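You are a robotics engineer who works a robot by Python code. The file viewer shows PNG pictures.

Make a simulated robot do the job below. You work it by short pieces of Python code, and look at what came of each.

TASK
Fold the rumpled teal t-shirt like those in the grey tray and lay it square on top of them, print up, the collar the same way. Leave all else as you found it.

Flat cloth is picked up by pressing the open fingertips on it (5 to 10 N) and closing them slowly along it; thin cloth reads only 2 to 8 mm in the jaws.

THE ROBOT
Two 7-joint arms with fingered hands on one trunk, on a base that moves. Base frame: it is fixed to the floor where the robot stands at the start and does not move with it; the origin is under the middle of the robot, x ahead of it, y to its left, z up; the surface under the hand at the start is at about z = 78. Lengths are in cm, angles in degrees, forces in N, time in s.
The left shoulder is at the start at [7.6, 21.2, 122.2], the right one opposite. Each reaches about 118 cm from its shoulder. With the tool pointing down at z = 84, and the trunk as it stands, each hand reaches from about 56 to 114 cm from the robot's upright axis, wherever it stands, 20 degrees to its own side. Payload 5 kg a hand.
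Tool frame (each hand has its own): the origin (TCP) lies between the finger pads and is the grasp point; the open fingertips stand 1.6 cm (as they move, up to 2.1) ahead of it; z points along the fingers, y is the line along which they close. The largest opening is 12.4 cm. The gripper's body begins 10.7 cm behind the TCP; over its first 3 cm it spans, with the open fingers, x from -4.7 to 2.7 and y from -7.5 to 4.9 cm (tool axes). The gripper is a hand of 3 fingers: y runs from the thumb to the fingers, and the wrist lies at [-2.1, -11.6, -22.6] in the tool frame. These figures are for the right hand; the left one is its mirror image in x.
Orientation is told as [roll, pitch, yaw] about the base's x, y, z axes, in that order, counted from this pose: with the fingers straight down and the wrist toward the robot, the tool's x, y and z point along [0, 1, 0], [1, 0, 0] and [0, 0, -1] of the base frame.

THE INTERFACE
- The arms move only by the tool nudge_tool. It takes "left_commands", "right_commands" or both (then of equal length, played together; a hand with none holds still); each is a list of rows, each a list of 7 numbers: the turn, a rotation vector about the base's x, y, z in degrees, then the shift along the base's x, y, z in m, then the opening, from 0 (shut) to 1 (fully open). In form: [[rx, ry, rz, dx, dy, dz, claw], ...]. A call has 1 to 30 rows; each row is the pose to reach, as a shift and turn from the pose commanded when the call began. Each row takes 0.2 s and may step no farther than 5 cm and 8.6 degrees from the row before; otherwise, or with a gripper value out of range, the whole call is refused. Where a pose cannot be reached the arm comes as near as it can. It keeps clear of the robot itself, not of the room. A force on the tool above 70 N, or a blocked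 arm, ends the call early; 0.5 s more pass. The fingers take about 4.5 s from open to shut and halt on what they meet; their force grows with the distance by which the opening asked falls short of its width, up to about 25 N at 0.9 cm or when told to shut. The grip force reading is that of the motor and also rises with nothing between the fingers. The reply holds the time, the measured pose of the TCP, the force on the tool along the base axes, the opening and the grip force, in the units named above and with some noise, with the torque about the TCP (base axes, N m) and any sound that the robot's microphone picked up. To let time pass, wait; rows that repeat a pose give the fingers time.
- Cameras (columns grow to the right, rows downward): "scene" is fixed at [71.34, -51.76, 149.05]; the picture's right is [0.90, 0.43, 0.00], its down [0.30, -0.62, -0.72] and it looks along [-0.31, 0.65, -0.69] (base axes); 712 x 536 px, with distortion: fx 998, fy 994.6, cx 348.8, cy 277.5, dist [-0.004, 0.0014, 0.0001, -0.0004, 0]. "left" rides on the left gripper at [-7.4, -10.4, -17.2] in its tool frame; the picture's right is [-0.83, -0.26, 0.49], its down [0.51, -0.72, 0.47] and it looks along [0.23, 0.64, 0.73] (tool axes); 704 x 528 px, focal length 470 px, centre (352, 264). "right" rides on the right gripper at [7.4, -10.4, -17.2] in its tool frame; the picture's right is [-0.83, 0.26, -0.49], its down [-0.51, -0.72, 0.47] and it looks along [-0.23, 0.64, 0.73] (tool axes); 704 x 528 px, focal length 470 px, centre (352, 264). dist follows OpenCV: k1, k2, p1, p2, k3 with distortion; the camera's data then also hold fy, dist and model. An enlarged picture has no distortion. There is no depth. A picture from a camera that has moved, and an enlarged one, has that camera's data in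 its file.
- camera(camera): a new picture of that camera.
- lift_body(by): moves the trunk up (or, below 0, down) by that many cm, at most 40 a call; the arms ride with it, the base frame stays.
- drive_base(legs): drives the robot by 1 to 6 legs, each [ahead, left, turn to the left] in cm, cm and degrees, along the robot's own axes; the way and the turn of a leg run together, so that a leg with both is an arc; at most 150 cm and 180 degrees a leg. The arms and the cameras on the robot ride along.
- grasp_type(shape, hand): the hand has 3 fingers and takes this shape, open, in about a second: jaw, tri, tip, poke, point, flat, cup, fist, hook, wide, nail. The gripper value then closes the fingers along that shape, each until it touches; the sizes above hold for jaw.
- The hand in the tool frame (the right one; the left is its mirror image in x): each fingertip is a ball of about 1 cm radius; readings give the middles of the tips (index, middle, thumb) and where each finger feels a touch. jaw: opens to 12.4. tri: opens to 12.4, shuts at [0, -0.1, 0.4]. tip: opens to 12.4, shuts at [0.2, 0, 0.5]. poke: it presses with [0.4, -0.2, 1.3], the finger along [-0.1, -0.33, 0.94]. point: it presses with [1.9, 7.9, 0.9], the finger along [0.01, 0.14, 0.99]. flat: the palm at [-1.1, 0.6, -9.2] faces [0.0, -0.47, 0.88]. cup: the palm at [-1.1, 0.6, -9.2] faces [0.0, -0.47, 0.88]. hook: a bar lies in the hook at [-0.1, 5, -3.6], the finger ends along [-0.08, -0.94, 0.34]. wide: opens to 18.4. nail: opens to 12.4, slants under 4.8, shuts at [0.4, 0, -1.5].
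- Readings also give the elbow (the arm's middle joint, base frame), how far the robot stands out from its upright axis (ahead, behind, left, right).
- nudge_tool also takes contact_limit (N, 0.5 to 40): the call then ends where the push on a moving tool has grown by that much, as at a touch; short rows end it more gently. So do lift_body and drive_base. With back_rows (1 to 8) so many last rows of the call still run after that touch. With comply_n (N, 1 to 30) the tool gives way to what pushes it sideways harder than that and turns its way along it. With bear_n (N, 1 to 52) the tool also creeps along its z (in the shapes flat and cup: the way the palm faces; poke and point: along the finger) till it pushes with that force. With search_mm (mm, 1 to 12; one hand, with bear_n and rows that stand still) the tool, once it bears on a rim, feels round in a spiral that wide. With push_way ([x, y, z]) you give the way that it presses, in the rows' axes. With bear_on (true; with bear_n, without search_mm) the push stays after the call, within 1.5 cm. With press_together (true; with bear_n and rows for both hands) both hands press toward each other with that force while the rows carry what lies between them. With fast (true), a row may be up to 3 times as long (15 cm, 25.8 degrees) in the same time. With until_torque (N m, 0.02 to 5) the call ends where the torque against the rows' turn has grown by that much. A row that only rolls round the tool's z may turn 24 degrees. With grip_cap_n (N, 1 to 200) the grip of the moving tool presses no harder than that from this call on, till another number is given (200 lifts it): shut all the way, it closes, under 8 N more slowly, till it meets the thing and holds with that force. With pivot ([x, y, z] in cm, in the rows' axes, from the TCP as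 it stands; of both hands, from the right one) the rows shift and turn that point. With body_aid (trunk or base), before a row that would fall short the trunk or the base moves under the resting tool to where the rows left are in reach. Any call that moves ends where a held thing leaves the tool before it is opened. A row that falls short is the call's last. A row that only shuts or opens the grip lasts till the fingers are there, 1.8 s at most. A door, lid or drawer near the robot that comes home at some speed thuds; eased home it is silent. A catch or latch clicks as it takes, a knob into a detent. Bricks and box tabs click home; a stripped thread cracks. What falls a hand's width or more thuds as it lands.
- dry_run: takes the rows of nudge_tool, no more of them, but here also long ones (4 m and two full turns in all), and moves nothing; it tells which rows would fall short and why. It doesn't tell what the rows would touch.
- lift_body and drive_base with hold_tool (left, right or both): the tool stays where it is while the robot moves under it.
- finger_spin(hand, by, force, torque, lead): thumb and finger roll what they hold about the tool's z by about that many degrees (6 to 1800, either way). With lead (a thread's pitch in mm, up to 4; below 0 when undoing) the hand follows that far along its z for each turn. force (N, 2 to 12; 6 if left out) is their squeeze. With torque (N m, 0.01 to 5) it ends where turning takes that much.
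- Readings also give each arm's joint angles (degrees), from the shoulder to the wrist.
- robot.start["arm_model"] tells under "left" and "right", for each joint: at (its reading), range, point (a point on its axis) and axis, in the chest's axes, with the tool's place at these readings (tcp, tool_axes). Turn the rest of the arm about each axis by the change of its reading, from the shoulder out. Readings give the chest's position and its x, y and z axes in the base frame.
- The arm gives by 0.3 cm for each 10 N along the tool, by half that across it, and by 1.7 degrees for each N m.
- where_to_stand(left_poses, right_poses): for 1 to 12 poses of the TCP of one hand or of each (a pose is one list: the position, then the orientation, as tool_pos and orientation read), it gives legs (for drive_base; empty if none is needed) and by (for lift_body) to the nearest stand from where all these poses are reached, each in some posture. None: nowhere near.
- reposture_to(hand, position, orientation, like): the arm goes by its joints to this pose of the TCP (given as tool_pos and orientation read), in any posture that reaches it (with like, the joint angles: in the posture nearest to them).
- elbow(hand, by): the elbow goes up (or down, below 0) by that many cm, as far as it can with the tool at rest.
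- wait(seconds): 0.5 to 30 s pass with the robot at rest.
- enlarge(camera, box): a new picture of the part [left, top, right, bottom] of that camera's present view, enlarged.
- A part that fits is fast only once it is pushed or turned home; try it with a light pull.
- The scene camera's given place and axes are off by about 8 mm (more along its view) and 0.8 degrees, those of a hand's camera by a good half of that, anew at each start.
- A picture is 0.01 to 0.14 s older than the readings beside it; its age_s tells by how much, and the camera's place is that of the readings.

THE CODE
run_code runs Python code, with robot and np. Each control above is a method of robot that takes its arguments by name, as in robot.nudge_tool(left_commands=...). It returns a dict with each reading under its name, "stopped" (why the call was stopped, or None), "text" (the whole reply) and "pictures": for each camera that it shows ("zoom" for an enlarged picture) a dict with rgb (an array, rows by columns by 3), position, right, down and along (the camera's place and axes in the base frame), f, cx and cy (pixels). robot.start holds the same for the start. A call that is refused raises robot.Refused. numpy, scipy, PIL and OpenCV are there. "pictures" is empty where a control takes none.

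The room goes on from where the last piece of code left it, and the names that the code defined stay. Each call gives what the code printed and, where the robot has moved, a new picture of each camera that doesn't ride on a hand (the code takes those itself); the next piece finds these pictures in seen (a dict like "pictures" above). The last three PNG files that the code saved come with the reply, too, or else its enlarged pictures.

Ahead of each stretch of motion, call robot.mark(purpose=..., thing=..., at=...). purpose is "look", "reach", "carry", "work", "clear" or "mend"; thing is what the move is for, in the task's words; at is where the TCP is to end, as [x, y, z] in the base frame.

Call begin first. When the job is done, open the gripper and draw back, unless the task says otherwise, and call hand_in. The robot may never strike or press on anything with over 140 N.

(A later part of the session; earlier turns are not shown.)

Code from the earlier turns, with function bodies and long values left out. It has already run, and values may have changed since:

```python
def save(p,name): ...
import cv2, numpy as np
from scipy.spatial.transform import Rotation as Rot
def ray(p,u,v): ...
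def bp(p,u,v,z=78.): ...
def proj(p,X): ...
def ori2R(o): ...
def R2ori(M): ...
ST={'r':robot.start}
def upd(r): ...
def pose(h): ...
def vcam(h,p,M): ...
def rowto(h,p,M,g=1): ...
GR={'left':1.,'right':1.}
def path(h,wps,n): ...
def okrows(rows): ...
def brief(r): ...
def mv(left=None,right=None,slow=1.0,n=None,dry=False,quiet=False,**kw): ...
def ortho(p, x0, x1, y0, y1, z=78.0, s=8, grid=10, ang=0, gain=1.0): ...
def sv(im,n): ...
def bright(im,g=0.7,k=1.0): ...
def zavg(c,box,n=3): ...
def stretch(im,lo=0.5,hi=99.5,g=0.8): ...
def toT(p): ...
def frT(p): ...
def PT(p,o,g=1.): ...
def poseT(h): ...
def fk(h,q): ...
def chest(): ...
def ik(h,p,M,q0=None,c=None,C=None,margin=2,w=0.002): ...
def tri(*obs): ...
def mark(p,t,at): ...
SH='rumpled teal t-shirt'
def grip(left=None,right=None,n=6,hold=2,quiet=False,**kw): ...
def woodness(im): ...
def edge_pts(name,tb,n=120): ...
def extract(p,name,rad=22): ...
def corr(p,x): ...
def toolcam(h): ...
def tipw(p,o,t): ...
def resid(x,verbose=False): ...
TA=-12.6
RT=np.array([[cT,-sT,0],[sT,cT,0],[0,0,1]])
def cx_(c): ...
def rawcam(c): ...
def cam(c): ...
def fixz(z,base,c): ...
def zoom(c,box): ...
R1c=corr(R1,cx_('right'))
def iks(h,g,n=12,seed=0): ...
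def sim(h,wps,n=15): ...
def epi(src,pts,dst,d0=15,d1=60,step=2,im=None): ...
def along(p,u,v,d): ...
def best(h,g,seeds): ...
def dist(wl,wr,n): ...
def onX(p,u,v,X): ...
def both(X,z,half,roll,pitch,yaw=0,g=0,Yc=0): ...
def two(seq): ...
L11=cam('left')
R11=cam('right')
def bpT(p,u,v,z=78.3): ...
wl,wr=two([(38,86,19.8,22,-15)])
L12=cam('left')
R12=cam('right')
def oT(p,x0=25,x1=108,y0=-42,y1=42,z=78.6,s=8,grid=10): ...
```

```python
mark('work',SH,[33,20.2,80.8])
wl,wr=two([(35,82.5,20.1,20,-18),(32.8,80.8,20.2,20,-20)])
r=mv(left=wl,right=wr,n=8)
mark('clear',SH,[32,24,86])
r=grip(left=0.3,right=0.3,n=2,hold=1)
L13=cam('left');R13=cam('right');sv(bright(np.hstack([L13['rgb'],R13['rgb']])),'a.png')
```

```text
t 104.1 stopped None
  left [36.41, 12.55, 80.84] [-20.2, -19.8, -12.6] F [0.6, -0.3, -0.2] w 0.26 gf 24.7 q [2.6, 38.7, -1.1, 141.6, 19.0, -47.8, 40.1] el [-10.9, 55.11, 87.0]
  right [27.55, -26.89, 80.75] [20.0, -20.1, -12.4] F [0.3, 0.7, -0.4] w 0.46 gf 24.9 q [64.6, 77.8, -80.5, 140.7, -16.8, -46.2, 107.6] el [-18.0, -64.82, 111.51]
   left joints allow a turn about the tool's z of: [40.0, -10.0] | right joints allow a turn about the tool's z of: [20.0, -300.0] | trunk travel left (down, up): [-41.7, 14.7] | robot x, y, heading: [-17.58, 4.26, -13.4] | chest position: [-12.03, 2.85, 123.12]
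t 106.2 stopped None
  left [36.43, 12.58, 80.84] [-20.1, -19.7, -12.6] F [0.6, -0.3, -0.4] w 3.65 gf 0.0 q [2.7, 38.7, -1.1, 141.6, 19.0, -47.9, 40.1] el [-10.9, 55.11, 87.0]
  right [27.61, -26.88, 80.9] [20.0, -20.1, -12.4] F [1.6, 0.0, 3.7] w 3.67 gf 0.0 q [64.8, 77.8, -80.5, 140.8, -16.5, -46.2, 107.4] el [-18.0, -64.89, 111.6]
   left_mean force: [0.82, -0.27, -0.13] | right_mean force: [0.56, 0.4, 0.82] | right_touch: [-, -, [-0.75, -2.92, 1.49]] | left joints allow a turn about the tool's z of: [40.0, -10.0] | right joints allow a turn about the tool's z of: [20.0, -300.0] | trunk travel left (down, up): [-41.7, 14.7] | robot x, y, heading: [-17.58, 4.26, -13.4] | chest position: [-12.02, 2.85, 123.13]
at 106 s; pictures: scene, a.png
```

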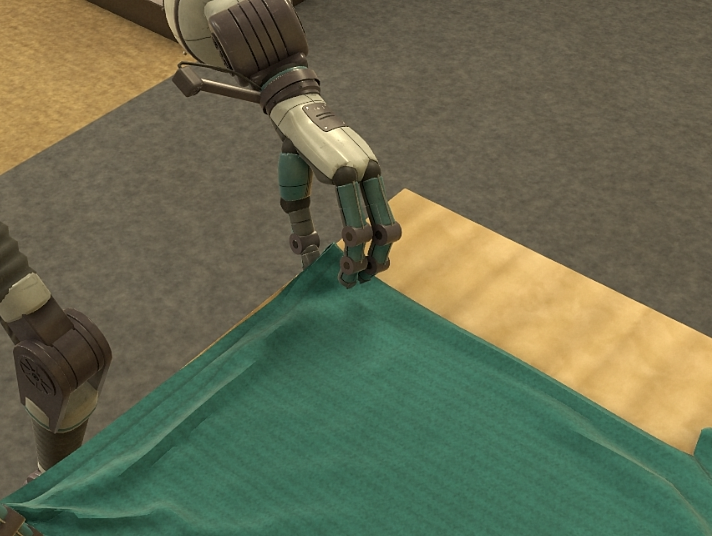

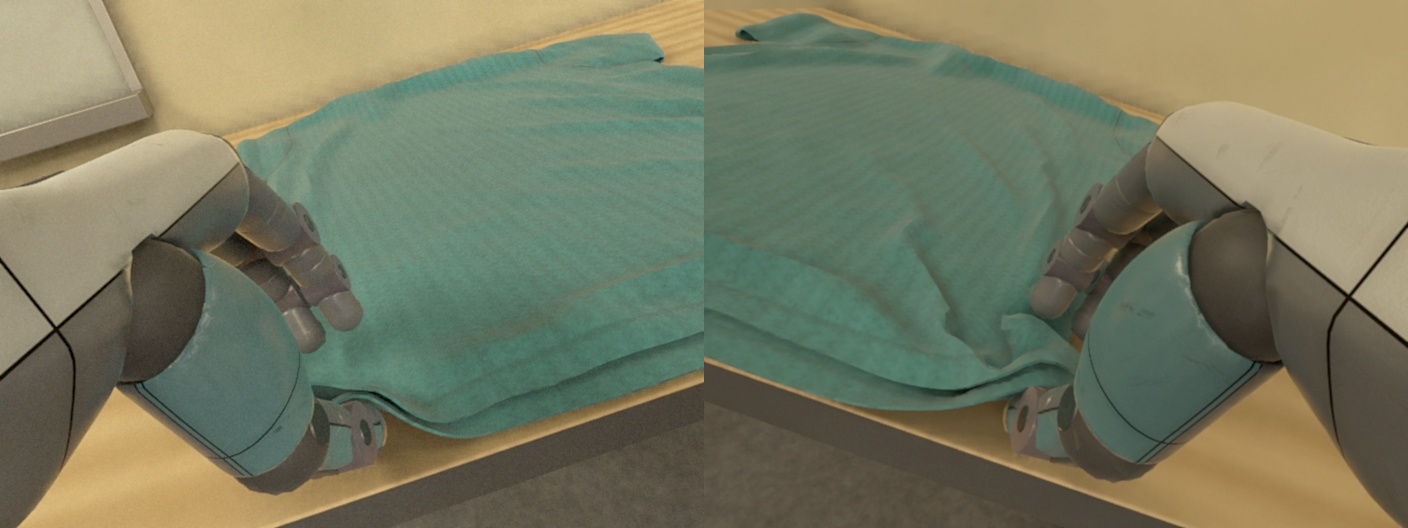

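```python
HM=np.zeros((528,704),np.uint8)
cv2.fillPoly(HM,[np.array([(704,150),(650,145),(530,100),(480,108),(455,130),(400,175),(335,270),(360,295),(380,330),(362,385),(345,410),(295,430),(268,520),(268,528),(375,528),(390,495),(430,495),(520,420),(578,368),(630,440),(704,528)])],1)
HML=np.zeros((528,704),np.uint8)
cv2.fillPoly(HML,[np.array([(0,188),(55,175),(170,130),(225,137),(250,165),(300,190),(358,285),(320,325),(305,355),(320,410),(345,435),(400,450),(420,528),(310,528),(230,495),(120,385),(65,460),(20,528),(0,528)])],1)
def cover(h,g,z=78.5):
    c=vcam(h,g[0],g[1]);c['rgb']=np.repeat(((1-(HM if h=='right' else HML))*200)[...,None],3,2).astype(np.uint8)
    return oT(c,s=4)
ims=[]
for p,o in(([60,24,118],[0,22,0]),([62,26,120],[0,25,0]),([62,22,120],[10,25,0]),([62,30,120],[0,25,-20])):
    ims.append(cover('left',PT(p,o)));print(best('left',PT(p,o),[[100,50,-60,110,70,-90,70]]))
sv(np.hstack(ims),'a.png')
```

```text
(25, [138.0, 47.0, -94.0, 88.0, 93.0, -90.0, 42.0], [24.0, 53.0, 134.0])
(25, [143.0, 44.0, -101.0, 80.0, 99.0, -90.0, 36.0], [24.0, 51.0, 137.0])
(15, [136.0, 39.0, -90.0, 80.0, 87.0, -100.0, 36.0], [28.0, 48.0, 134.0])
(25, [141.0, 46.0, -98.0, 77.0, 101.0, -90.0, 12.0], [24.0, 53.0, 136.0])
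at 106 s; pictures: a.png
```

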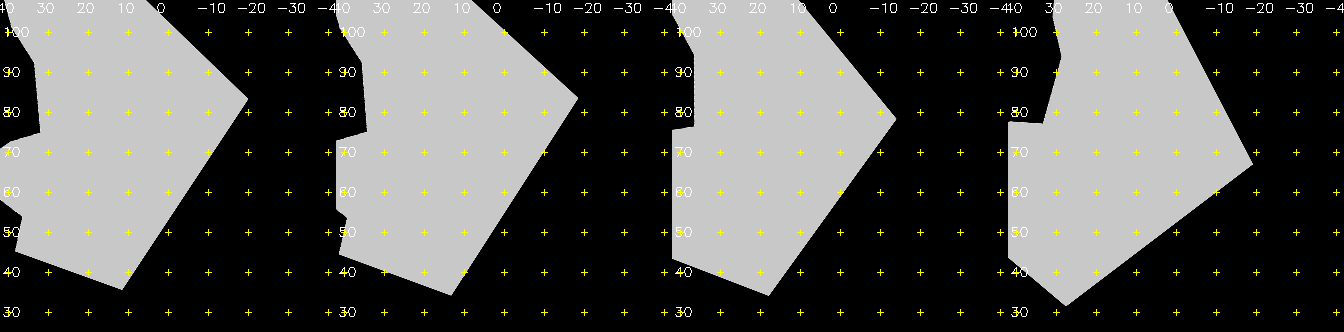

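```python
mark('clear',SH,[55,24,118])
wl,wr=two([(30,82,21,20,-18,0,0.3),(30,89,22,18,-12,0,0.3)])
r=mv(left=wl,right=wr,n=5,quiet=True)
mark('look',SH,[55,24,118])
wl,wr=two([(42,106,24,8,8,0,0.45),(55,118,24,0,22,0,0.5)])
r=mv(left=wl,right=wr)
def camavg(c,n=3):
    ps=[cam(c) for _ in range(n)];p=dict(ps[0]);p['rgb']=np.mean([q['rgb'] for q in ps],0).astype(np.uint8);return p
L14=camavg('left');R14=camavg('right');S14=cam('scene');sv(bright(np.hstack([L14['rgb'],R14['rgb']])),'a.png')
sv(bright(np.hstack([oT(L14),oT(R14)])),'b.png')
```

```text
t 107.8 stopped None
  left [34.86, 13.62, 81.67] [-20.0, -18.6, -12.7] F [0.8, 0.0, 0.1] w 3.65 gf 0.1 q [-0.2, 40.1, 1.4, 143.8, 20.5, -48.7, 40.7] el [-12.01, 56.4, 88.39]
  right [25.16, -27.21, 81.99] [19.8, -17.7, -12.7] F [-0.1, 0.5, -0.2] w 3.72 gf 0.0 q [64.5, 81.1, -80.1, 143.9, -13.3, -46.4, 106.4] el [-19.71, -65.19, 113.72]
   left hand out of reach, approached as far as the arm can: row 1 (row 1: joint 4 at its end (1 is at the shoulder); short by 0.6 cm and 1.0 degrees) | right hand out of reach, approached as far as the arm can: row 1 (row 1: joint 4 at its end (1 is at the shoulder); short by 0.5 cm and 1.0 degrees) | left joints allow a turn about the tool's z of: [40.0, 0.0] | right joints allow a turn about the tool's z of: [0.0, -50.0] | trunk travel left (down, up): [-41.7, 14.7] | robot x, y, heading: [-17.58, 4.26, -13.4] | chest position: [-12.0, 2.87, 123.13]
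at 108 s; pictures: scene, a.png, b.png
```

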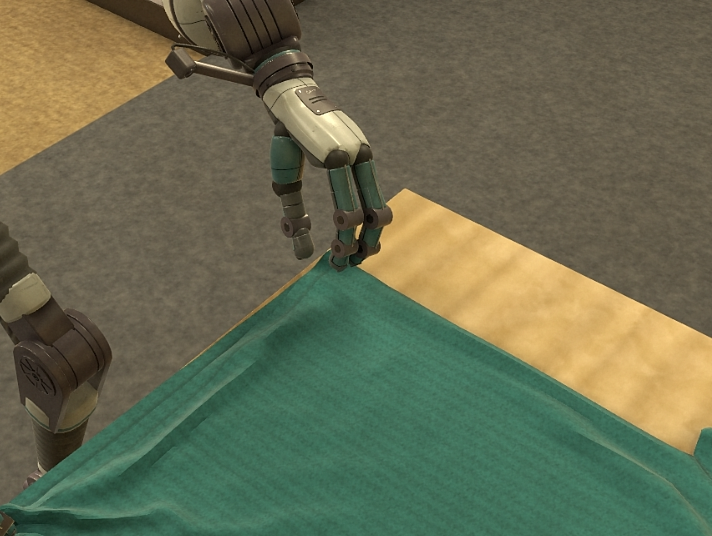

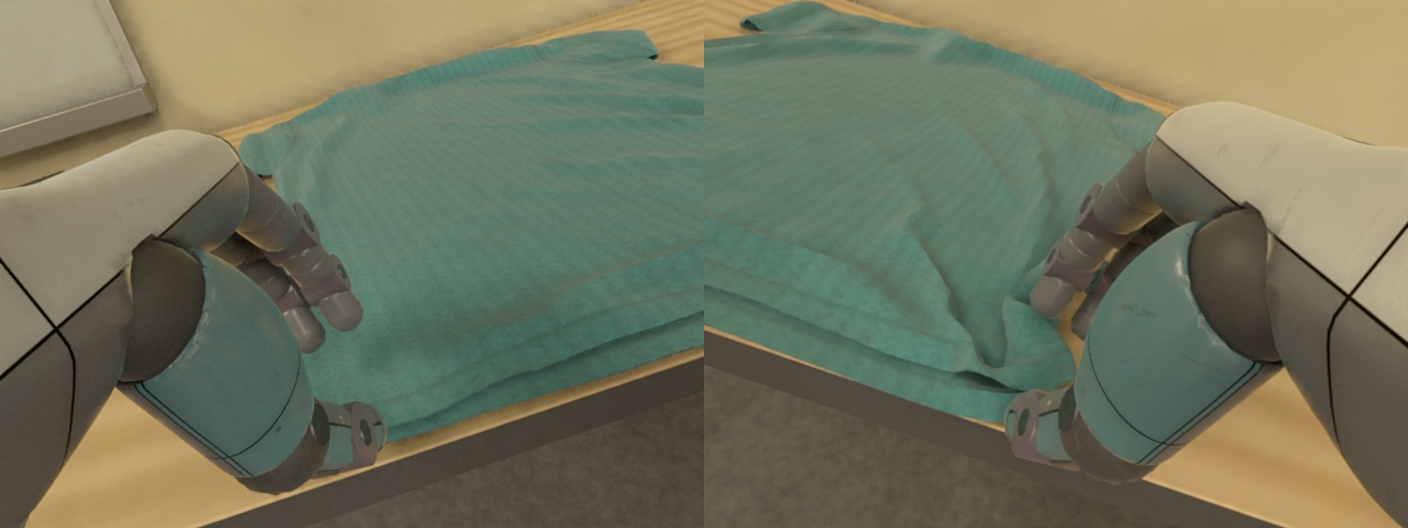

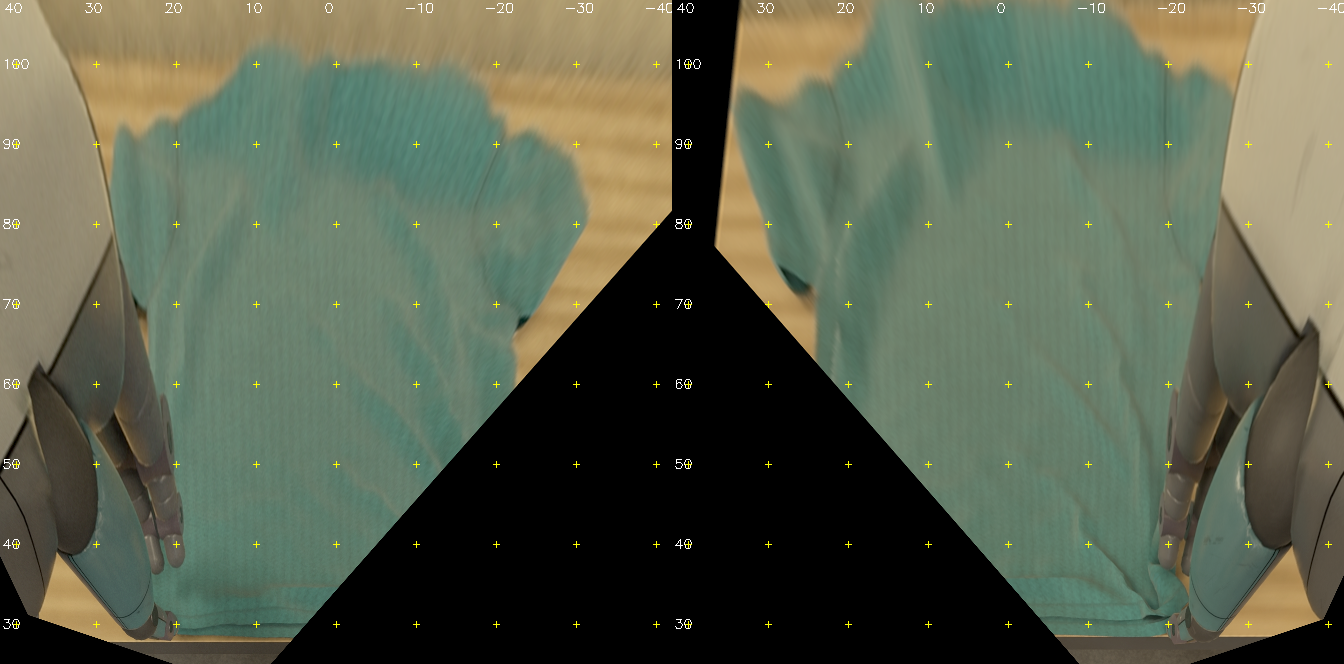

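```python
def mvs(left=None,right=None,n=None,slow=1.0,**kw):
    W={h:w for h,w in(('left',left),('right',right)) if w is not None}
    W={h:([w] if isinstance(w,tuple) else w) for h,w in W.items()}
    if n is None: n=min(30,max(2,int(np.ceil(max(path(h,w,None) for h,w in W.items())*1.4*slow))))
    while True:
        rows={h+'_commands':path(h,w,n) for h,w in W.items()}
        if all(okrows(x) for x in rows.values()) or n>=30: break
        n+=1
    t=robot.dry_run(**rows)['text']
    if 'every row is in reach' not in t:
        raise RuntimeError('NOT MOVED: '+t)
    return mv(left=left,right=right,n=n,**kw)
print(poseT('left'),poseT('right'))
wl,wr=two([(33.5,87,23,20,-10,0,0.3),(43,106,25,10,8,0,0.45),(55,118,24,0,22,0,0.5)])
r=mvs(left=wl,right=wr)
L14=camavg('left');R14=camavg('right');S14=cam('scene');sv(bright(np.hstack([L14['rgb'],R14['rgb']])),'a.png')
sv(bright(np.hstack([oT(L14),oT(R14)])),'b.png')
```

```text
(array([31.05, 20.9 , 81.67]), array([-20. , -18.6,  -0.1])) (array([ 30.49, -21.07,  81.99]), array([ 19.8, -17.7,  -0.1]))
Traceback (most recent call last):
  File "code56", line 16, in <module>
    r=mvs(left=wl,right=wr)
  File "code56", line 12, in mvs
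    raise RuntimeError('NOT MOVED: '+t)
RuntimeError: NOT MOVED: left hand would fall short: row 2, 3, 4, 5 (row 2: joint 4 at its end (1 is at the shoulder); short by 2.2 cm and 3.0 degrees; another posture of the arm reaches the last pose; with body_aid the robot looks for a place from which the rows are in reach)
left fingertips at the last pose, as now bent (base frame): [[61.1, 10.2, 116.5], [61.6, 12.4, 116.5], [56.2, 12.1, 118.9]]
right fingertips at the last pose, as now bent (base frame): [[51.0, -35.0, 116.5], [50.5, -37.5, 116.5], [45.6, -34.8, 118.8]]
at 108 s; pictures: scene
```

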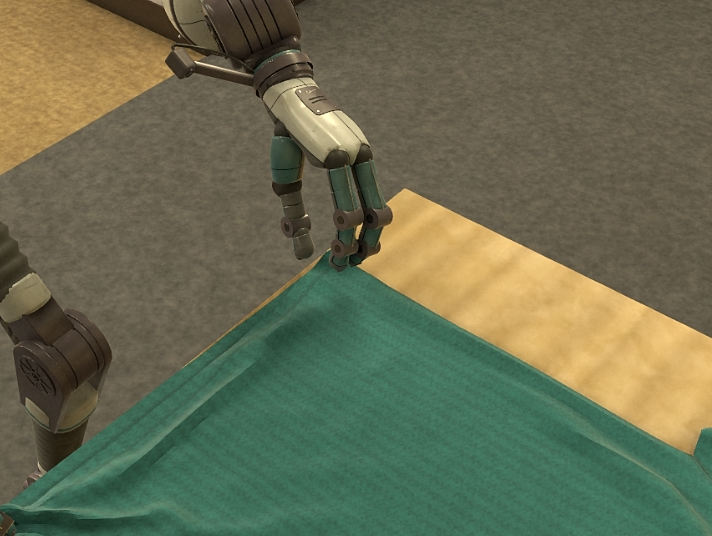

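```python
wl,wr=two([(34,86,23,28,-11,0,0.3),(46,102,25,18,6,0,0.45),(55,118,24,0,22,0,0.5)])
r=mvs(left=wl,right=wr)
L14=camavg('left');R14=camavg('right');S14=cam('scene');sv(bright(np.hstack([L14['rgb'],R14['rgb']])),'a.png')
sv(bright(np.hstack([oT(L14),oT(R14)])),'b.png')
```

```text
t 111.3 stopped None
  left [58.92, 11.48, 118.02] [-0.1, 22.4, -12.8] F [0.2, -0.5, -0.3] w 6.05 gf 0.0 q [108.6, 43.5, -48.1, 96.4, 73.4, -115.2, 43.5] el [37.39, 44.5, 118.0]
  right [48.47, -35.36, 118.08] [0.1, 21.9, -12.5] F [0.0, -0.2, 0.2] w 6.05 gf 0.0 q [123.3, 46.9, -70.4, 95.3, 84.2, -102.2, 45.3] el [10.9, -58.1, 126.07]
   left joints allow a turn about the tool's z of: [120.0, -110.0] | right joints allow a turn about the tool's z of: [110.0, -120.0] | trunk travel left (down, up): [-41.7, 14.7] | robot x, y, heading: [-17.58, 4.26, -13.4] | chest position: [-11.96, 2.83, 122.96]
at 111 s; pictures: scene, a.png, b.png
```

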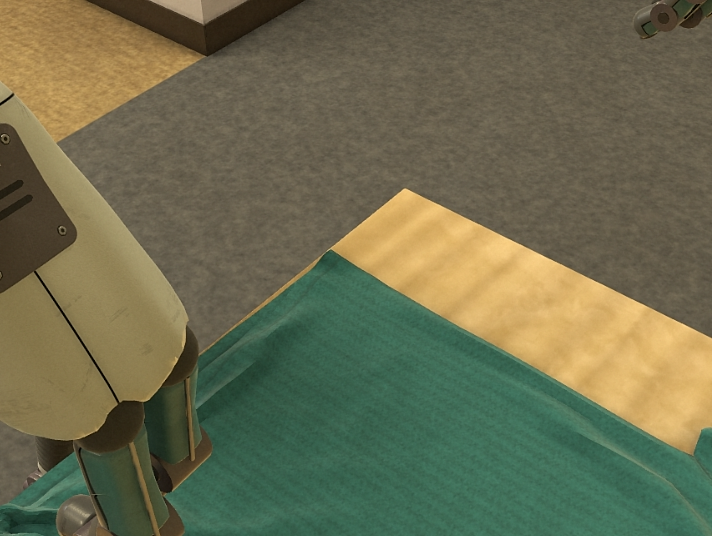

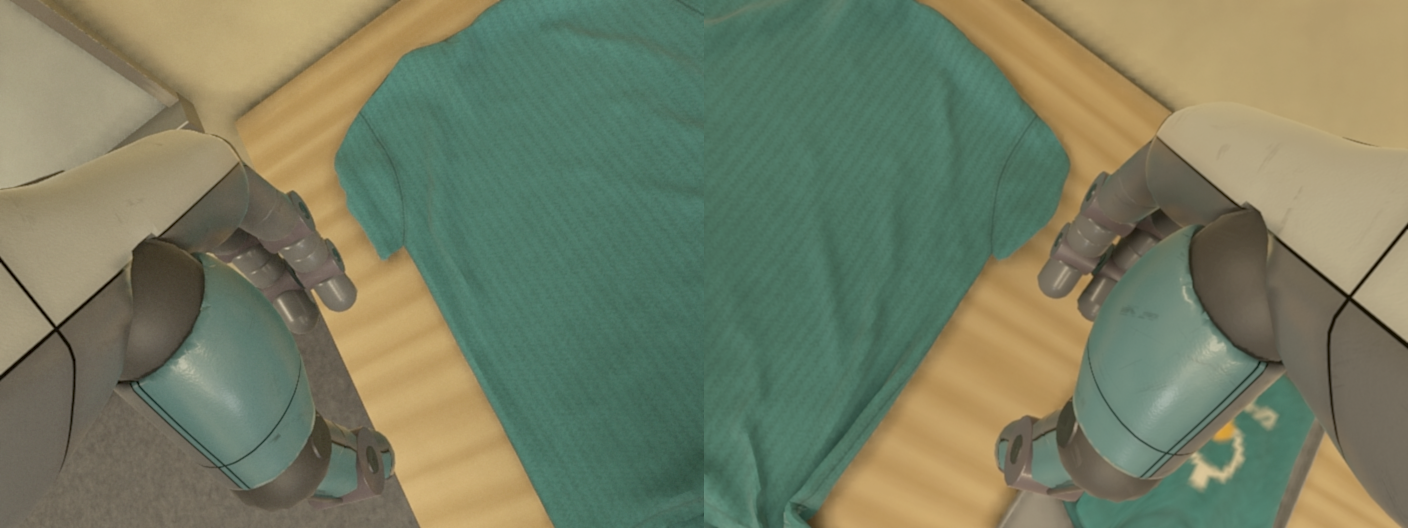

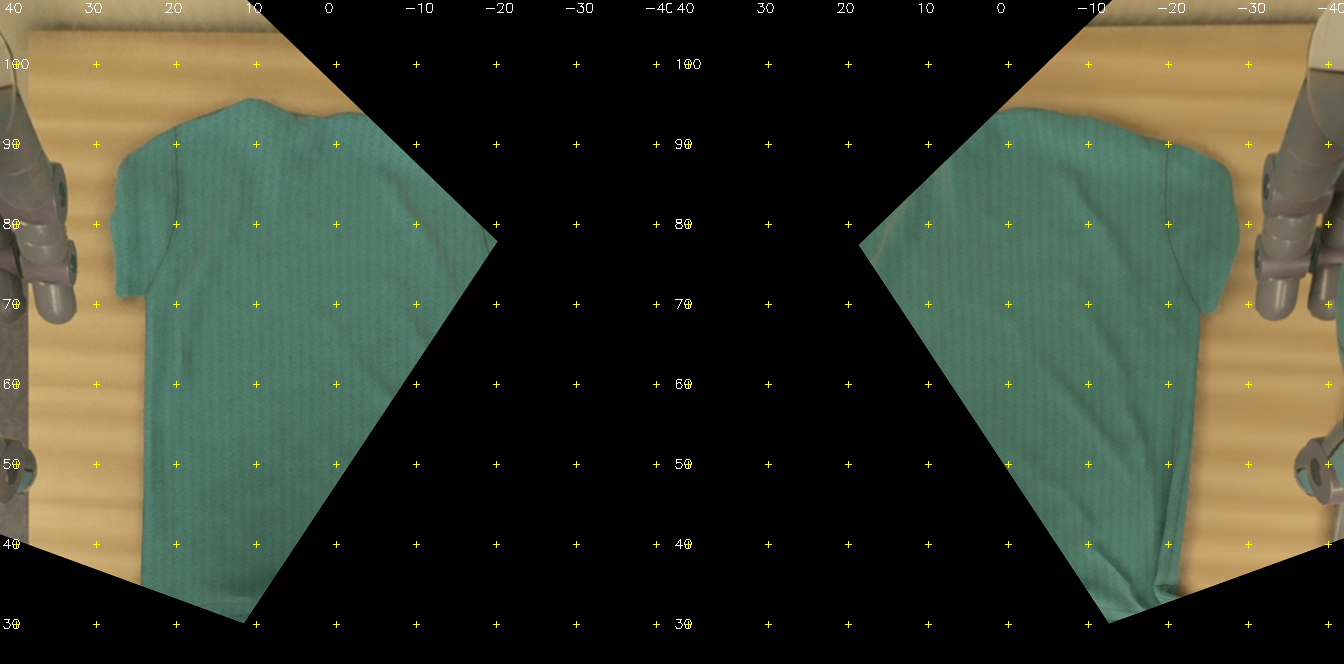

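```python
La=zavg('left',(320,0,560,180));Ra=zavg('right',(130,0,370,180));sv(stretch(np.hstack([La['rgb'],Ra['rgb']])),'a.png')
Lb=zavg('left',(270,110,490,275));Rb=zavg('right',(210,110,430,275));sv(stretch(np.hstack([Lb['rgb'],Rb['rgb']])),'b.png')
sv(bright(ortho(R1c,38,86,-82,-38,z=82.3,s=16,grid=5,ang=TA)),'c.png')
print(tri((L14,412,50),(R12,205,70)))
```

```text
(array([92.5 , 11.41, 79.87]), [2.39, 2.39])
at 111 s; pictures: a.png, b.png, c.png
```

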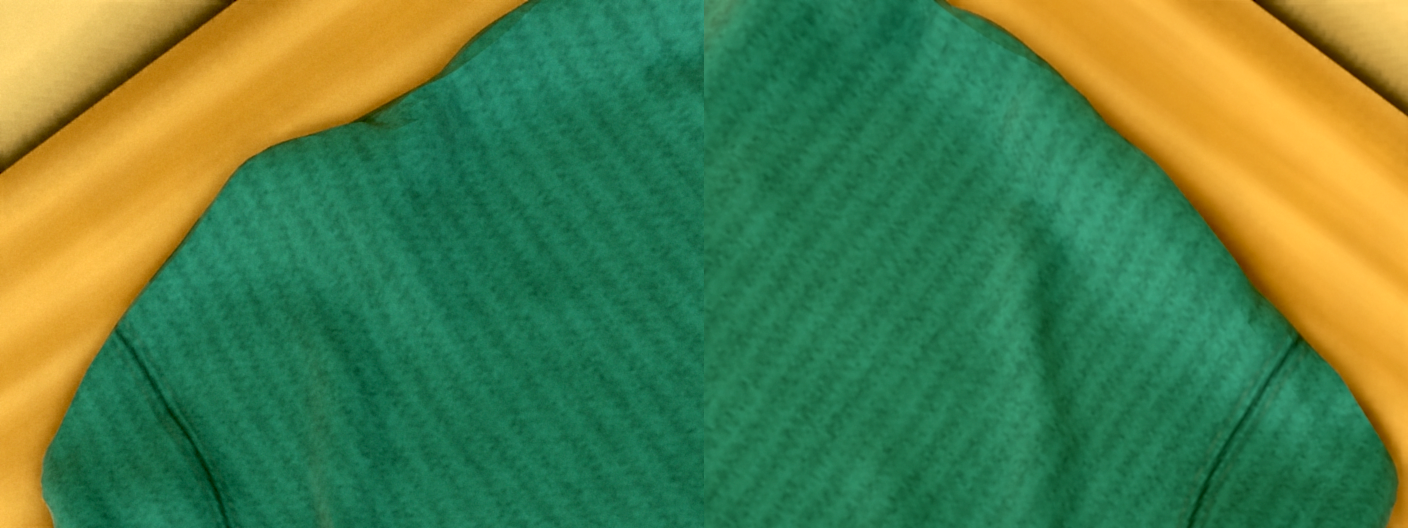

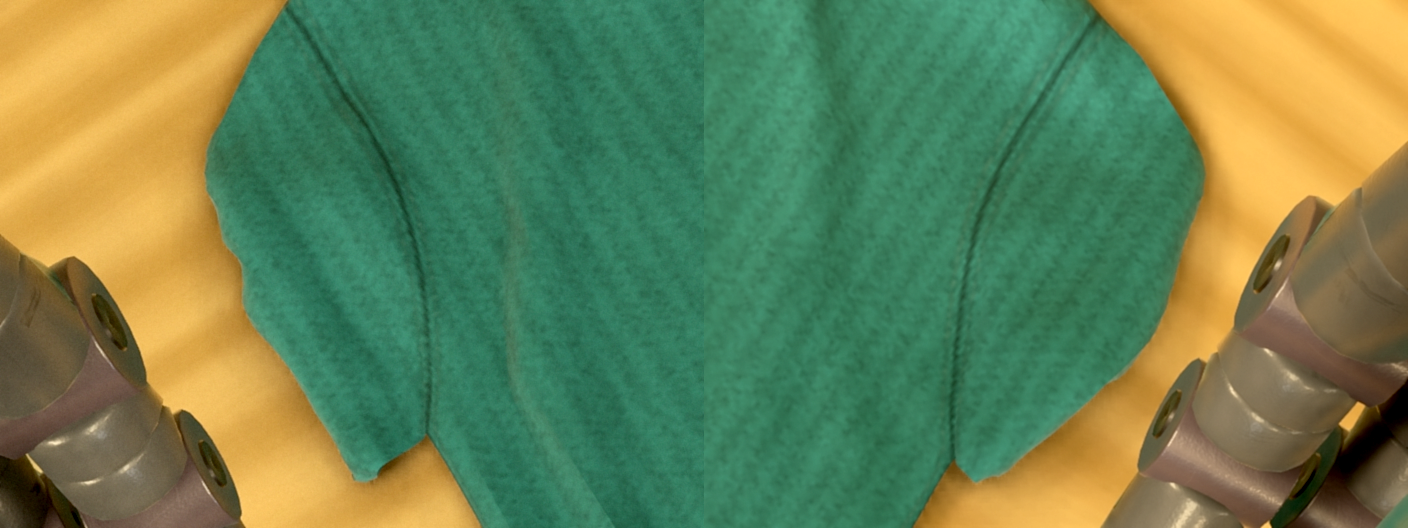

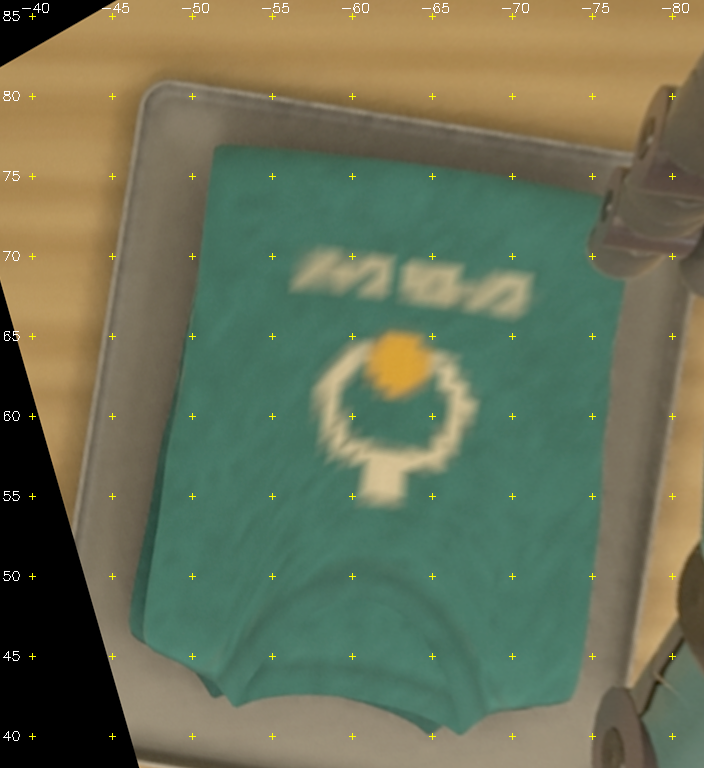

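```python
def PH(p,yaw,lean=0,fwd=0,g=1.):
    """tool down, closing axis at azimuth yaw; lean: wrist toward -Y (deg); fwd: fingertips tipped toward +X"""
    M=Rot.from_euler('x',lean,degrees=True).as_matrix()@Rot.from_euler('y',-fwd,degrees=True).as_matrix()@ori2R([0,0,yaw])
    return (frT(p),RT@M,g)
def bestv(h,g,seeds,dX=0,dY=0):
    c,C=chest();c=c+frT([dX,dY,0])
    for m in (25,15,8,2):
        for q0 in seeds:
            q,e,pts=ik(h,g[0],g[1],np.array(q0,float),c=c,C=C,margin=m)
            if e<0.1: return m,q.round().tolist(),toT(pts[3]).round().tolist()
    return None,round(e,1)
sd=[[90,45,-60,100,70,-60,20]]
for dX in (10,13):
    print(dX)
    print(bestv('left',PH([85.5,26,79.4],-90),sd,dX),bestv('left',PH([85.5,3.5,81],-90,25),sd,dX))
    print(bestv('left',PH([85.5,26,79.4],-75),sd,dX),bestv('left',PH([85.5,3.5,81],-75,25,10),sd,dX))
    print(bestv('right',PH([32.5,23,79.4],90),sd,dX),bestv('right',PH([32.5,6.5,81],90,35),sd,dX))
    print(bestv('left',PH([91,13,79.4],-90),sd,dX),bestv('left',PH([29,12,82],-90),sd,dX))
```

```text
10
(15, [98.0, 20.0, -49.0, 24.0, 89.0, -86.0, -93.0], [44.0, 34.0, 108.0]) (25, [103.0, 4.0, -68.0, 30.0, 75.0, -82.0, -66.0], [46.0, 20.0, 110.0])
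(25, [92.0, 28.0, -50.0, 42.0, 90.0, -76.0, -73.0], [40.0, 40.0, 105.0]) (25, [101.0, 17.0, -75.0, 58.0, 68.0, -68.0, -41.0], [45.0, 31.0, 108.0])
(15, [84.0, 17.0, -85.0, 120.0, 53.0, -64.0, 8.0], [37.0, -32.0, 96.0]) (15, [55.0, 49.0, -62.0, 129.0, 91.0, -32.0, -49.0], [15.0, -55.0, 92.0])
(None, np.float64(2.4)) (None, np.float64(0.8))
13
(25, [93.0, 28.0, -51.0, 41.0, 92.0, -85.0, -85.0], [43.0, 40.0, 105.0]) (25, [101.0, 10.0, -70.0, 45.0, 77.0, -82.0, -58.0], [49.0, 26.0, 109.0])
(25, [89.0, 33.0, -51.0, 53.0, 91.0, -75.0, -67.0], [41.0, 44.0, 103.0]) (25, [100.0, 20.0, -76.0, 66.0, 67.0, -68.0, -36.0], [47.0, 34.0, 108.0])
(15, [83.0, 17.0, -86.0, 123.0, 50.0, -66.0, 12.0], [40.0, -32.0, 95.0]) (8, [57.0, 52.0, -67.0, 132.0, 88.0, -27.0, -46.0], [18.0, -57.0, 94.0])
(None, np.float64(0.2)) (None, np.float64(2.8))
at 111 s; pictures: none, as the robot has not moved
```

```python
print(bpT(S14,331,250),bpT(S14,500,352),bpT(S14,693,453),bpT(S14,200,356))
mark('reach',SH,[85.5,26,86])
r=upd(robot.drive_base(legs=[[12,0,0]]));brief(r)
wl=[PH([80,27,102],-45,0,0,0.42),PH([85.5,26.1,85],-80,0,0,0.36)]
wr=[PH([48,2,102],50,10,0,0.42),PH([33,23,85],85,0,0,0.36)]
sim('left',wl,12);sim('right',wr,12)
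r=mv(left=wl,right=wr,dry=True)
```

```text
[29.29 24.76 78.3 ] [51.25 23.62 78.3 ] [70.76 24.09 78.3 ] [29.24  5.26 78.3 ]
t 113.2 stopped None
  left [70.46, 8.66, 118.11] [-0.2, 22.2, -12.9] F [-0.1, -0.3, 0.0] w 6.05 gf 0.0 q [108.5, 43.6, -48.0, 96.5, 73.4, -115.1, 43.5] el [49.1, 41.7, 117.9]
  right [60.05, -38.19, 118.1] [0.1, 22.1, -12.4] F [-0.3, 0.1, 0.2] w 6.07 gf 0.0 q [123.2, 46.9, -70.4, 95.1, 84.3, -102.3, 45.2] el [22.61, -61.01, 126.0]
   trunk travel left (down, up): [-41.5, 14.9] | robot x, y, heading: [-6.14, 1.3, -13.7] | chest position: [-0.43, 0.02, 122.96]
2 [ 105.   45.  -49.   94.   72. -103.   28.] 0.0 [ 38.  53. 116.]
5 [ 95.  46. -46.  86.  76. -81.  -6.] 0.0 [ 36.  53. 110.]
8 [ 91.  38. -45.  66.  86. -79. -49.] 0.0 [ 38.  48. 106.]
11 [ 93.  30. -47.  49.  89. -83. -71.] 0.0 [ 42.  42. 106.]
2 [117.  50. -68. 112.  84. -90.  45.] 0.0 [ 34. -56. 122.]
5 [103.  48. -69. 133.  68. -66.  40.] 0.0 [ 34. -55. 114.]
8 [ 97.  28. -83. 132.  55. -64.  31.] 0.0 [ 42. -41. 106.]
11 [ 95.  16. -90. 125.  53. -63.  25.] 0.0 [ 44. -32. 103.]
19 every row is in reach
left fingertips at the last pose, as now bent (base frame): [[88.2, 2.8, 84.4], [90.5, 2.7, 84.4], [89.5, 10.9, 84.7]]
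right fingertips at the last pose, as now bent (base frame): [[37.7, 19.3, 84.4], [40.0, 18.6, 84.4], [36.2, 11.3, 84.6]]
at 113 s; pictures: scene
```

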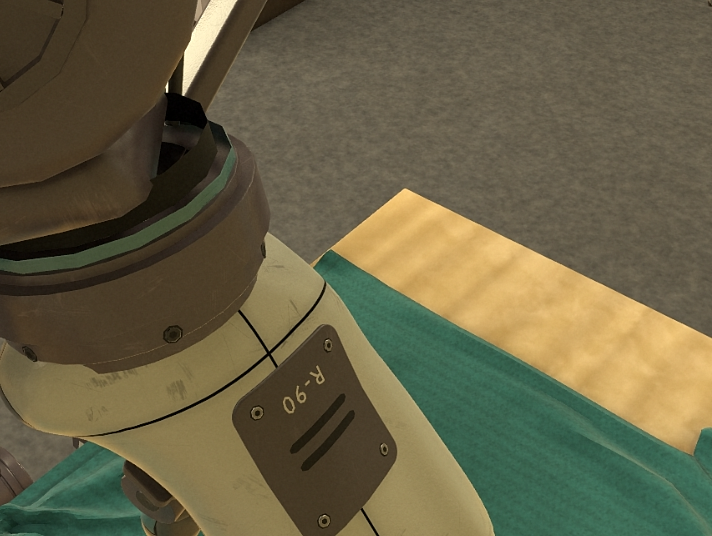

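```python
L15=camavg('left');R15=camavg('right')
r=mvs(left=wl,right=wr)
L16=camavg('left');R16=camavg('right');S16=cam('scene')
def tips(h):
    p,M=pose(h);return np.array([toT(p+M@np.array(t)) for t in ST['r'][h+'_fingertips']])
def markT(im,pts,x1,y1,s,col=(255,0,0),rad=1.0):
    for q in pts: cv2.circle(im,(int((y1-q[1])*s),int((x1-q[0])*s)),int(rad*s),col,1)
    return im
a=markT(bright(oT(L16,70,100,5,35,s=20,grid=5)),tips('left'),100,35,20);b=markT(bright(oT(R16,20,50,5,35,s=20,grid=5)),tips('right'),50,35,20)
sv(np.hstack([a,b]),'a.png');sv(bright(np.hstack([L16['rgb'],R16['rgb']])),'b.png')
sv(bright(np.hstack([oT(L15),oT(R15)])),'c.png')
```

```text
t 117.3 stopped None
  left [89.25, 6.83, 84.91] [0.0, 0.1, -92.7] F [0.3, 0.0, 0.1] w 4.44 gf 0.0 q [94.3, 31.4, -51.6, 48.9, 92.8, -81.1, -71.3] el [50.09, 32.7, 106.4]
  right [37.28, 15.25, 84.94] [0.2, -0.1, 72.3] F [0.2, 0.0, -0.2] w 4.56 gf 0.0 q [95.0, 15.9, -90.3, 125.4, 52.9, -63.2, 24.7] el [35.9, -40.61, 102.99]
   left joints allow a turn about the tool's z of: [30.0, -210.0] | right joints allow a turn about the tool's z of: [70.0, -130.0] | trunk travel left (down, up): [-41.5, 14.9] | robot x, y, heading: [-6.13, 1.29, -13.7] | chest position: [-0.34, 0.02, 122.88]
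at 117 s; pictures: scene, a.png, b.png, c.png
```

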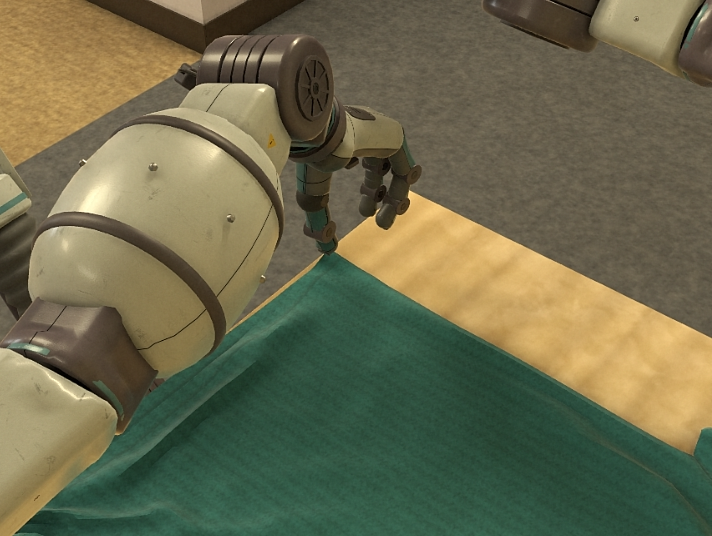

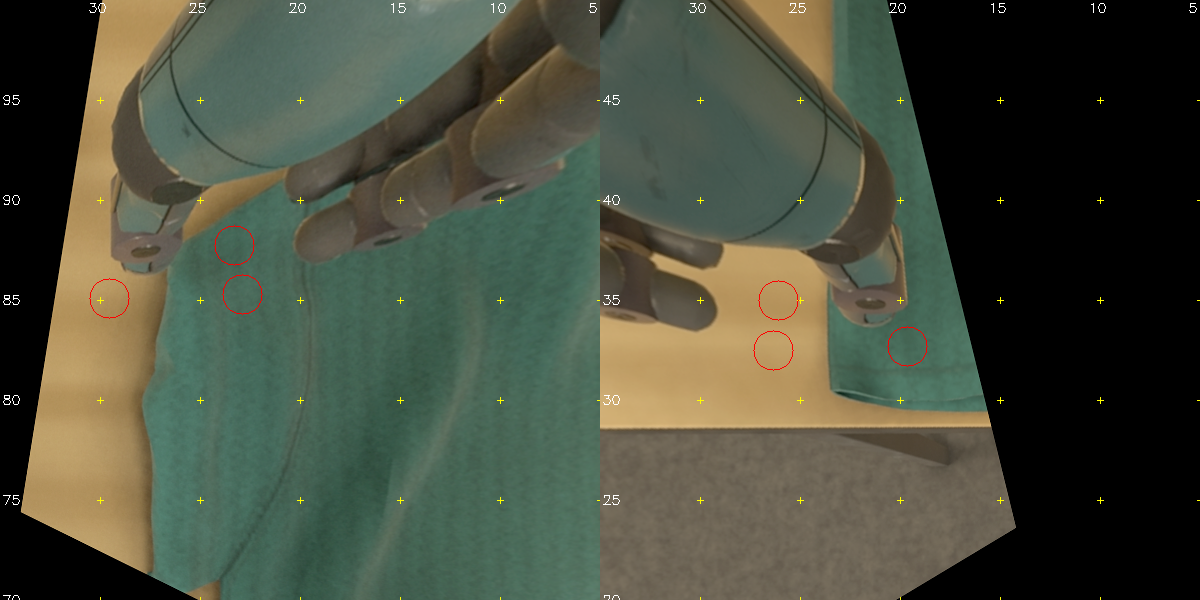

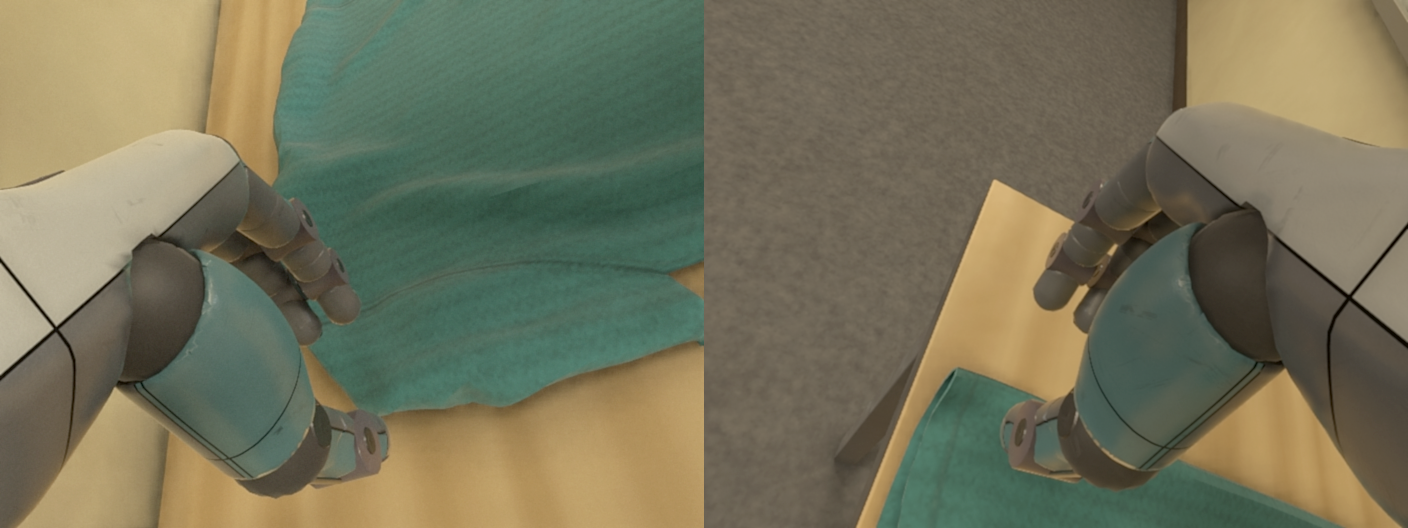

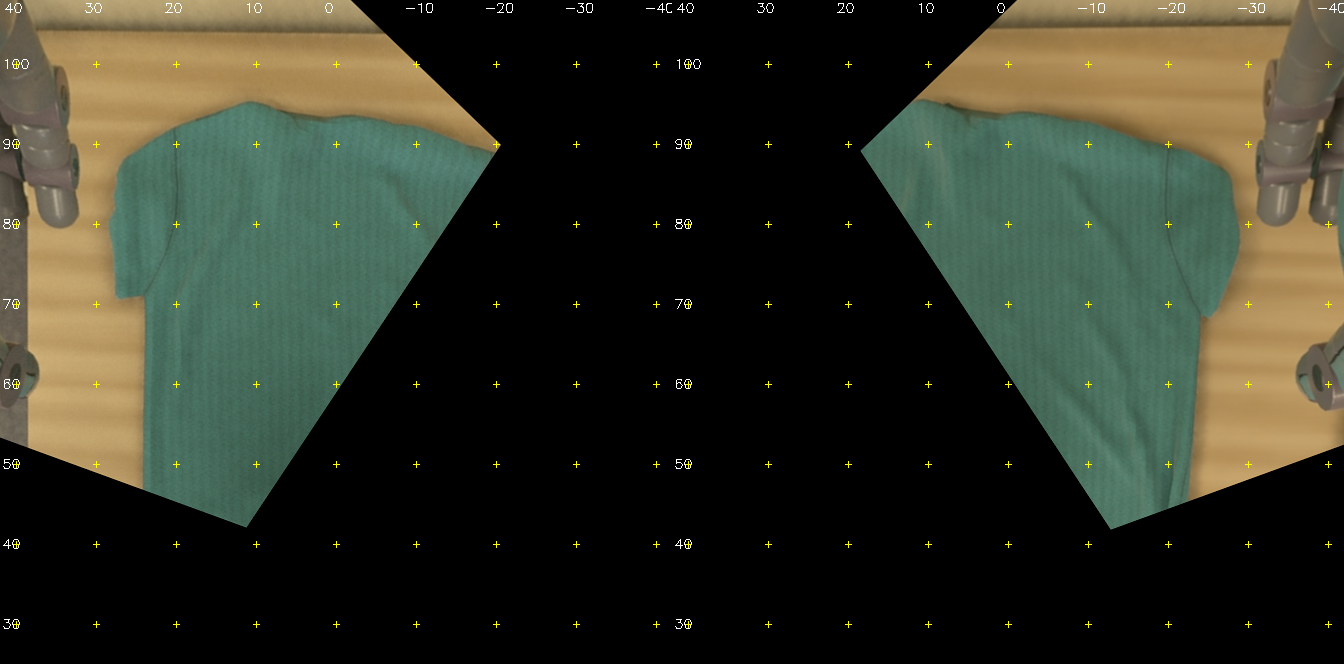

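```python
def pinch(hs,press=5,npre=4,nclose=11,hold=3):
    """hs: {hand: +1 keep fingers still, -1 keep thumb still, 0 symmetric}"""
    rows={}
    for h,k in hs.items():
        p,M=pose(h);g0=GR[h];y=M[:,1].copy();y[2]=0;y/=np.linalg.norm(y)
        rr=[[0,0,0,0,0,0,g0]]*npre
        for i in range(1,nclose+1):
            g=g0*(1-i/nclose);d=k*y*max(0,min(g0-g,g0-0.04))*6.2/100
            rr.append([0,0,0,float(d[0]),float(d[1]),0,float(g)])
        rr+=[rr[-1]]*hold;rows[h+'_commands']=rr
    r=upd(robot.nudge_tool(**rows,bear_n=press))
    for h in hs: GR[h]=0.
    brief(r);return r
mark('reach',SH,[85.3,25.3,79.8])
r=mvs(left=PH([85.3,25.3,80.7],-80,0,0,0.36),right=PH([33.2,22.4,80.2],85,0,0,0.36),n=4)
r=pinch({'left':1,'right':-1})
print(poseT('left'),poseT('right'))
L17=cam('left');R17=cam('right');sv(bright(np.hstack([L17['rgb'],R17['rgb']])),'b.png')
```

```text
t 118.6 stopped None
  left [88.71, 6.08, 80.73] [0.1, 0.2, -92.7] F [0.2, -0.2, 0.2] w 4.44 gf 0.0 q [92.1, 30.6, -52.7, 47.8, 93.1, -78.2, -73.0] el [49.59, 32.1, 104.8]
  right [37.34, 14.63, 80.17] [-0.1, 0.2, 72.3] F [0.2, 0.1, 0.1] w 4.56 gf 0.2 q [91.6, 17.1, -93.0, 123.4, 48.8, -60.7, 22.7] el [34.19, -41.2, 100.5]
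   left joints allow a turn about the tool's z of: [20.0, -210.0] | right joints allow a turn about the tool's z of: [80.0, -120.0] | trunk travel left (down, up): [-41.5, 14.9] | robot x, y, heading: [-6.13, 1.29, -13.7] | chest position: [-0.33, -0.0, 122.94]
t 122.4 stopped None
  left [88.63, 4.09, 79.34] [0.1, 0.1, -92.7] F [0.4, 0.7, 5.1] w 0.84 gf 25.2 q [91.6, 28.6, -52.6, 46.4, 92.1, -77.0, -73.2] el [49.69, 30.5, 104.21]
  right [36.66, 12.72, 79.63] [-0.1, 0.1, 72.3] F [-0.4, 0.9, 4.7] w 0.74 gf 25.3 q [90.9, 19.8, -93.3, 125.1, 48.3, -59.9, 21.8] el [32.9, -43.21, 100.22]
   left_mean force: [0.49, 0.85, 5.45] | right_mean force: [0.32, 1.44, 6.23] | right_touch: [[1.41, 1.34, 1.59], -, -] | left joints allow a turn about the tool's z of: [20.0, -210.0] | right joints allow a turn about the tool's z of: [80.0, -120.0] | trunk travel left (down, up): [-41.5, 14.9] | robot x, y, heading: [-6.14, 1.29, -13.7] | chest position: [-0.43, 0.01, 122.94]
(array([85.6 , 23.33, 79.34]), array([  0.1,   0.1, -80.1])) (array([33.  , 20.41, 79.63]), array([-0.1,  0.1, 84.9]))
at 122 s; pictures: scene, b.png
```

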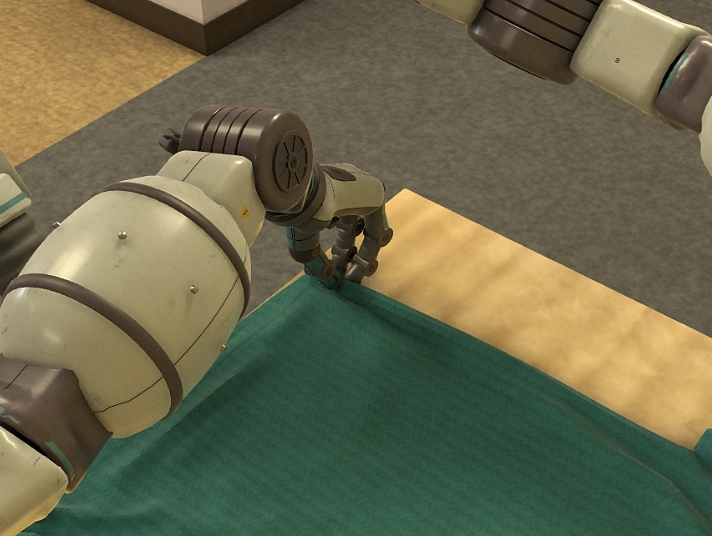

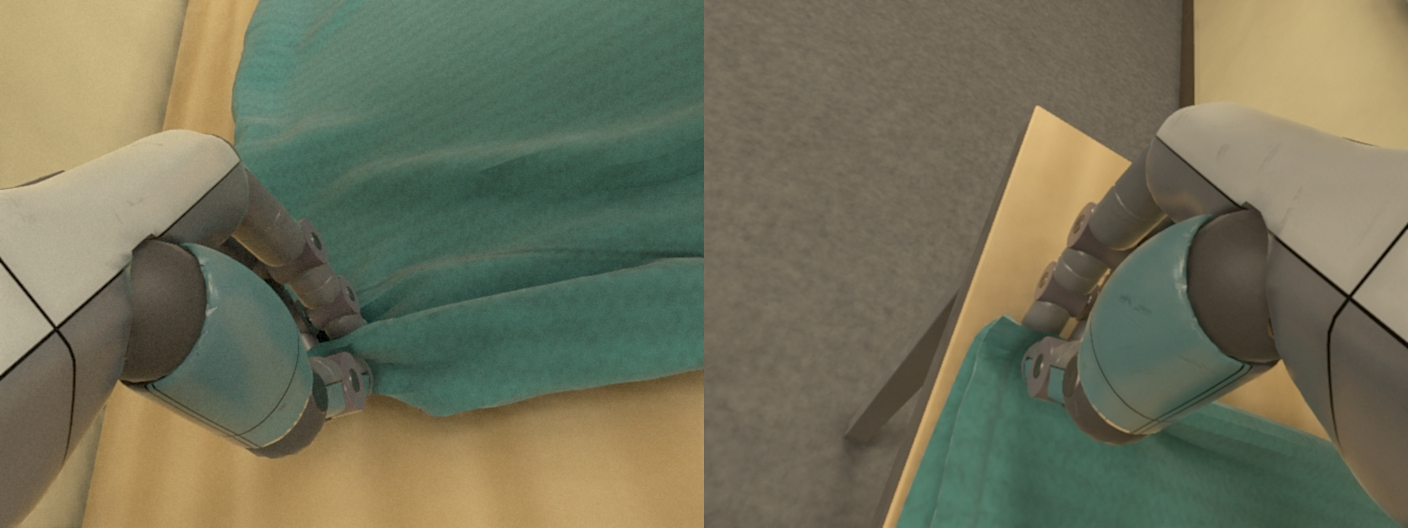

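```python
mark('work',SH,[85.8,5,82])
wl=[PH([85.7,21.5,84],-80,0,0,0),PH([85.9,14,87.5],-80,10,0,0),PH([85.9,8.5,85.3],-80,18,0,0),PH([85.9,5,82],-80,24,0,0)]
wr=[PH([33,19.2,83],85,3,0,0),PH([32.8,14,85.3],85,14,0,0),PH([32.8,10.4,84],85,23,0,0),PH([32.8,8,81.8],85,30,0,0)]
r=mvs(left=wl,right=wr,n=16)
L18=camavg('left');R18=camavg('right');S18=cam('scene');sv(bright(np.hstack([L18['rgb'],R18['rgb']])),'b.png')
sv(bright(np.hstack([oT(p,25,100,-15,30,z=79,s=10,grid=5) for p in(L18,S18,R18)])),'a.png')
```

```text
t 126.1 stopped None
  left [84.99, -13.9, 81.68] [4.3, 23.3, -91.3] F [-0.1, 0.2, 0.2] w 0.6 gf 24.5 q [99.6, 13.3, -67.0, 49.0, 71.7, -79.0, -48.7] el [52.08, 17.0, 107.78]
  right [33.8, 0.64, 81.57] [3.0, -29.9, 71.8] F [0.5, 0.9, -0.2] w 0.29 gf 24.9 q [85.2, 50.6, -96.3, 133.3, 57.6, -15.4, -3.0] el [14.81, -61.21, 103.4]
   left joints allow a turn about the tool's z of: [20.0, -160.0] | right joints allow a turn about the tool's z of: [50.0, -10.0] | trunk travel left (down, up): [-41.5, 14.9] | robot x, y, heading: [-6.13, 1.29, -13.7] | chest position: [-0.32, -0.03, 122.96]
at 126 s; pictures: scene, b.png, a.png
```

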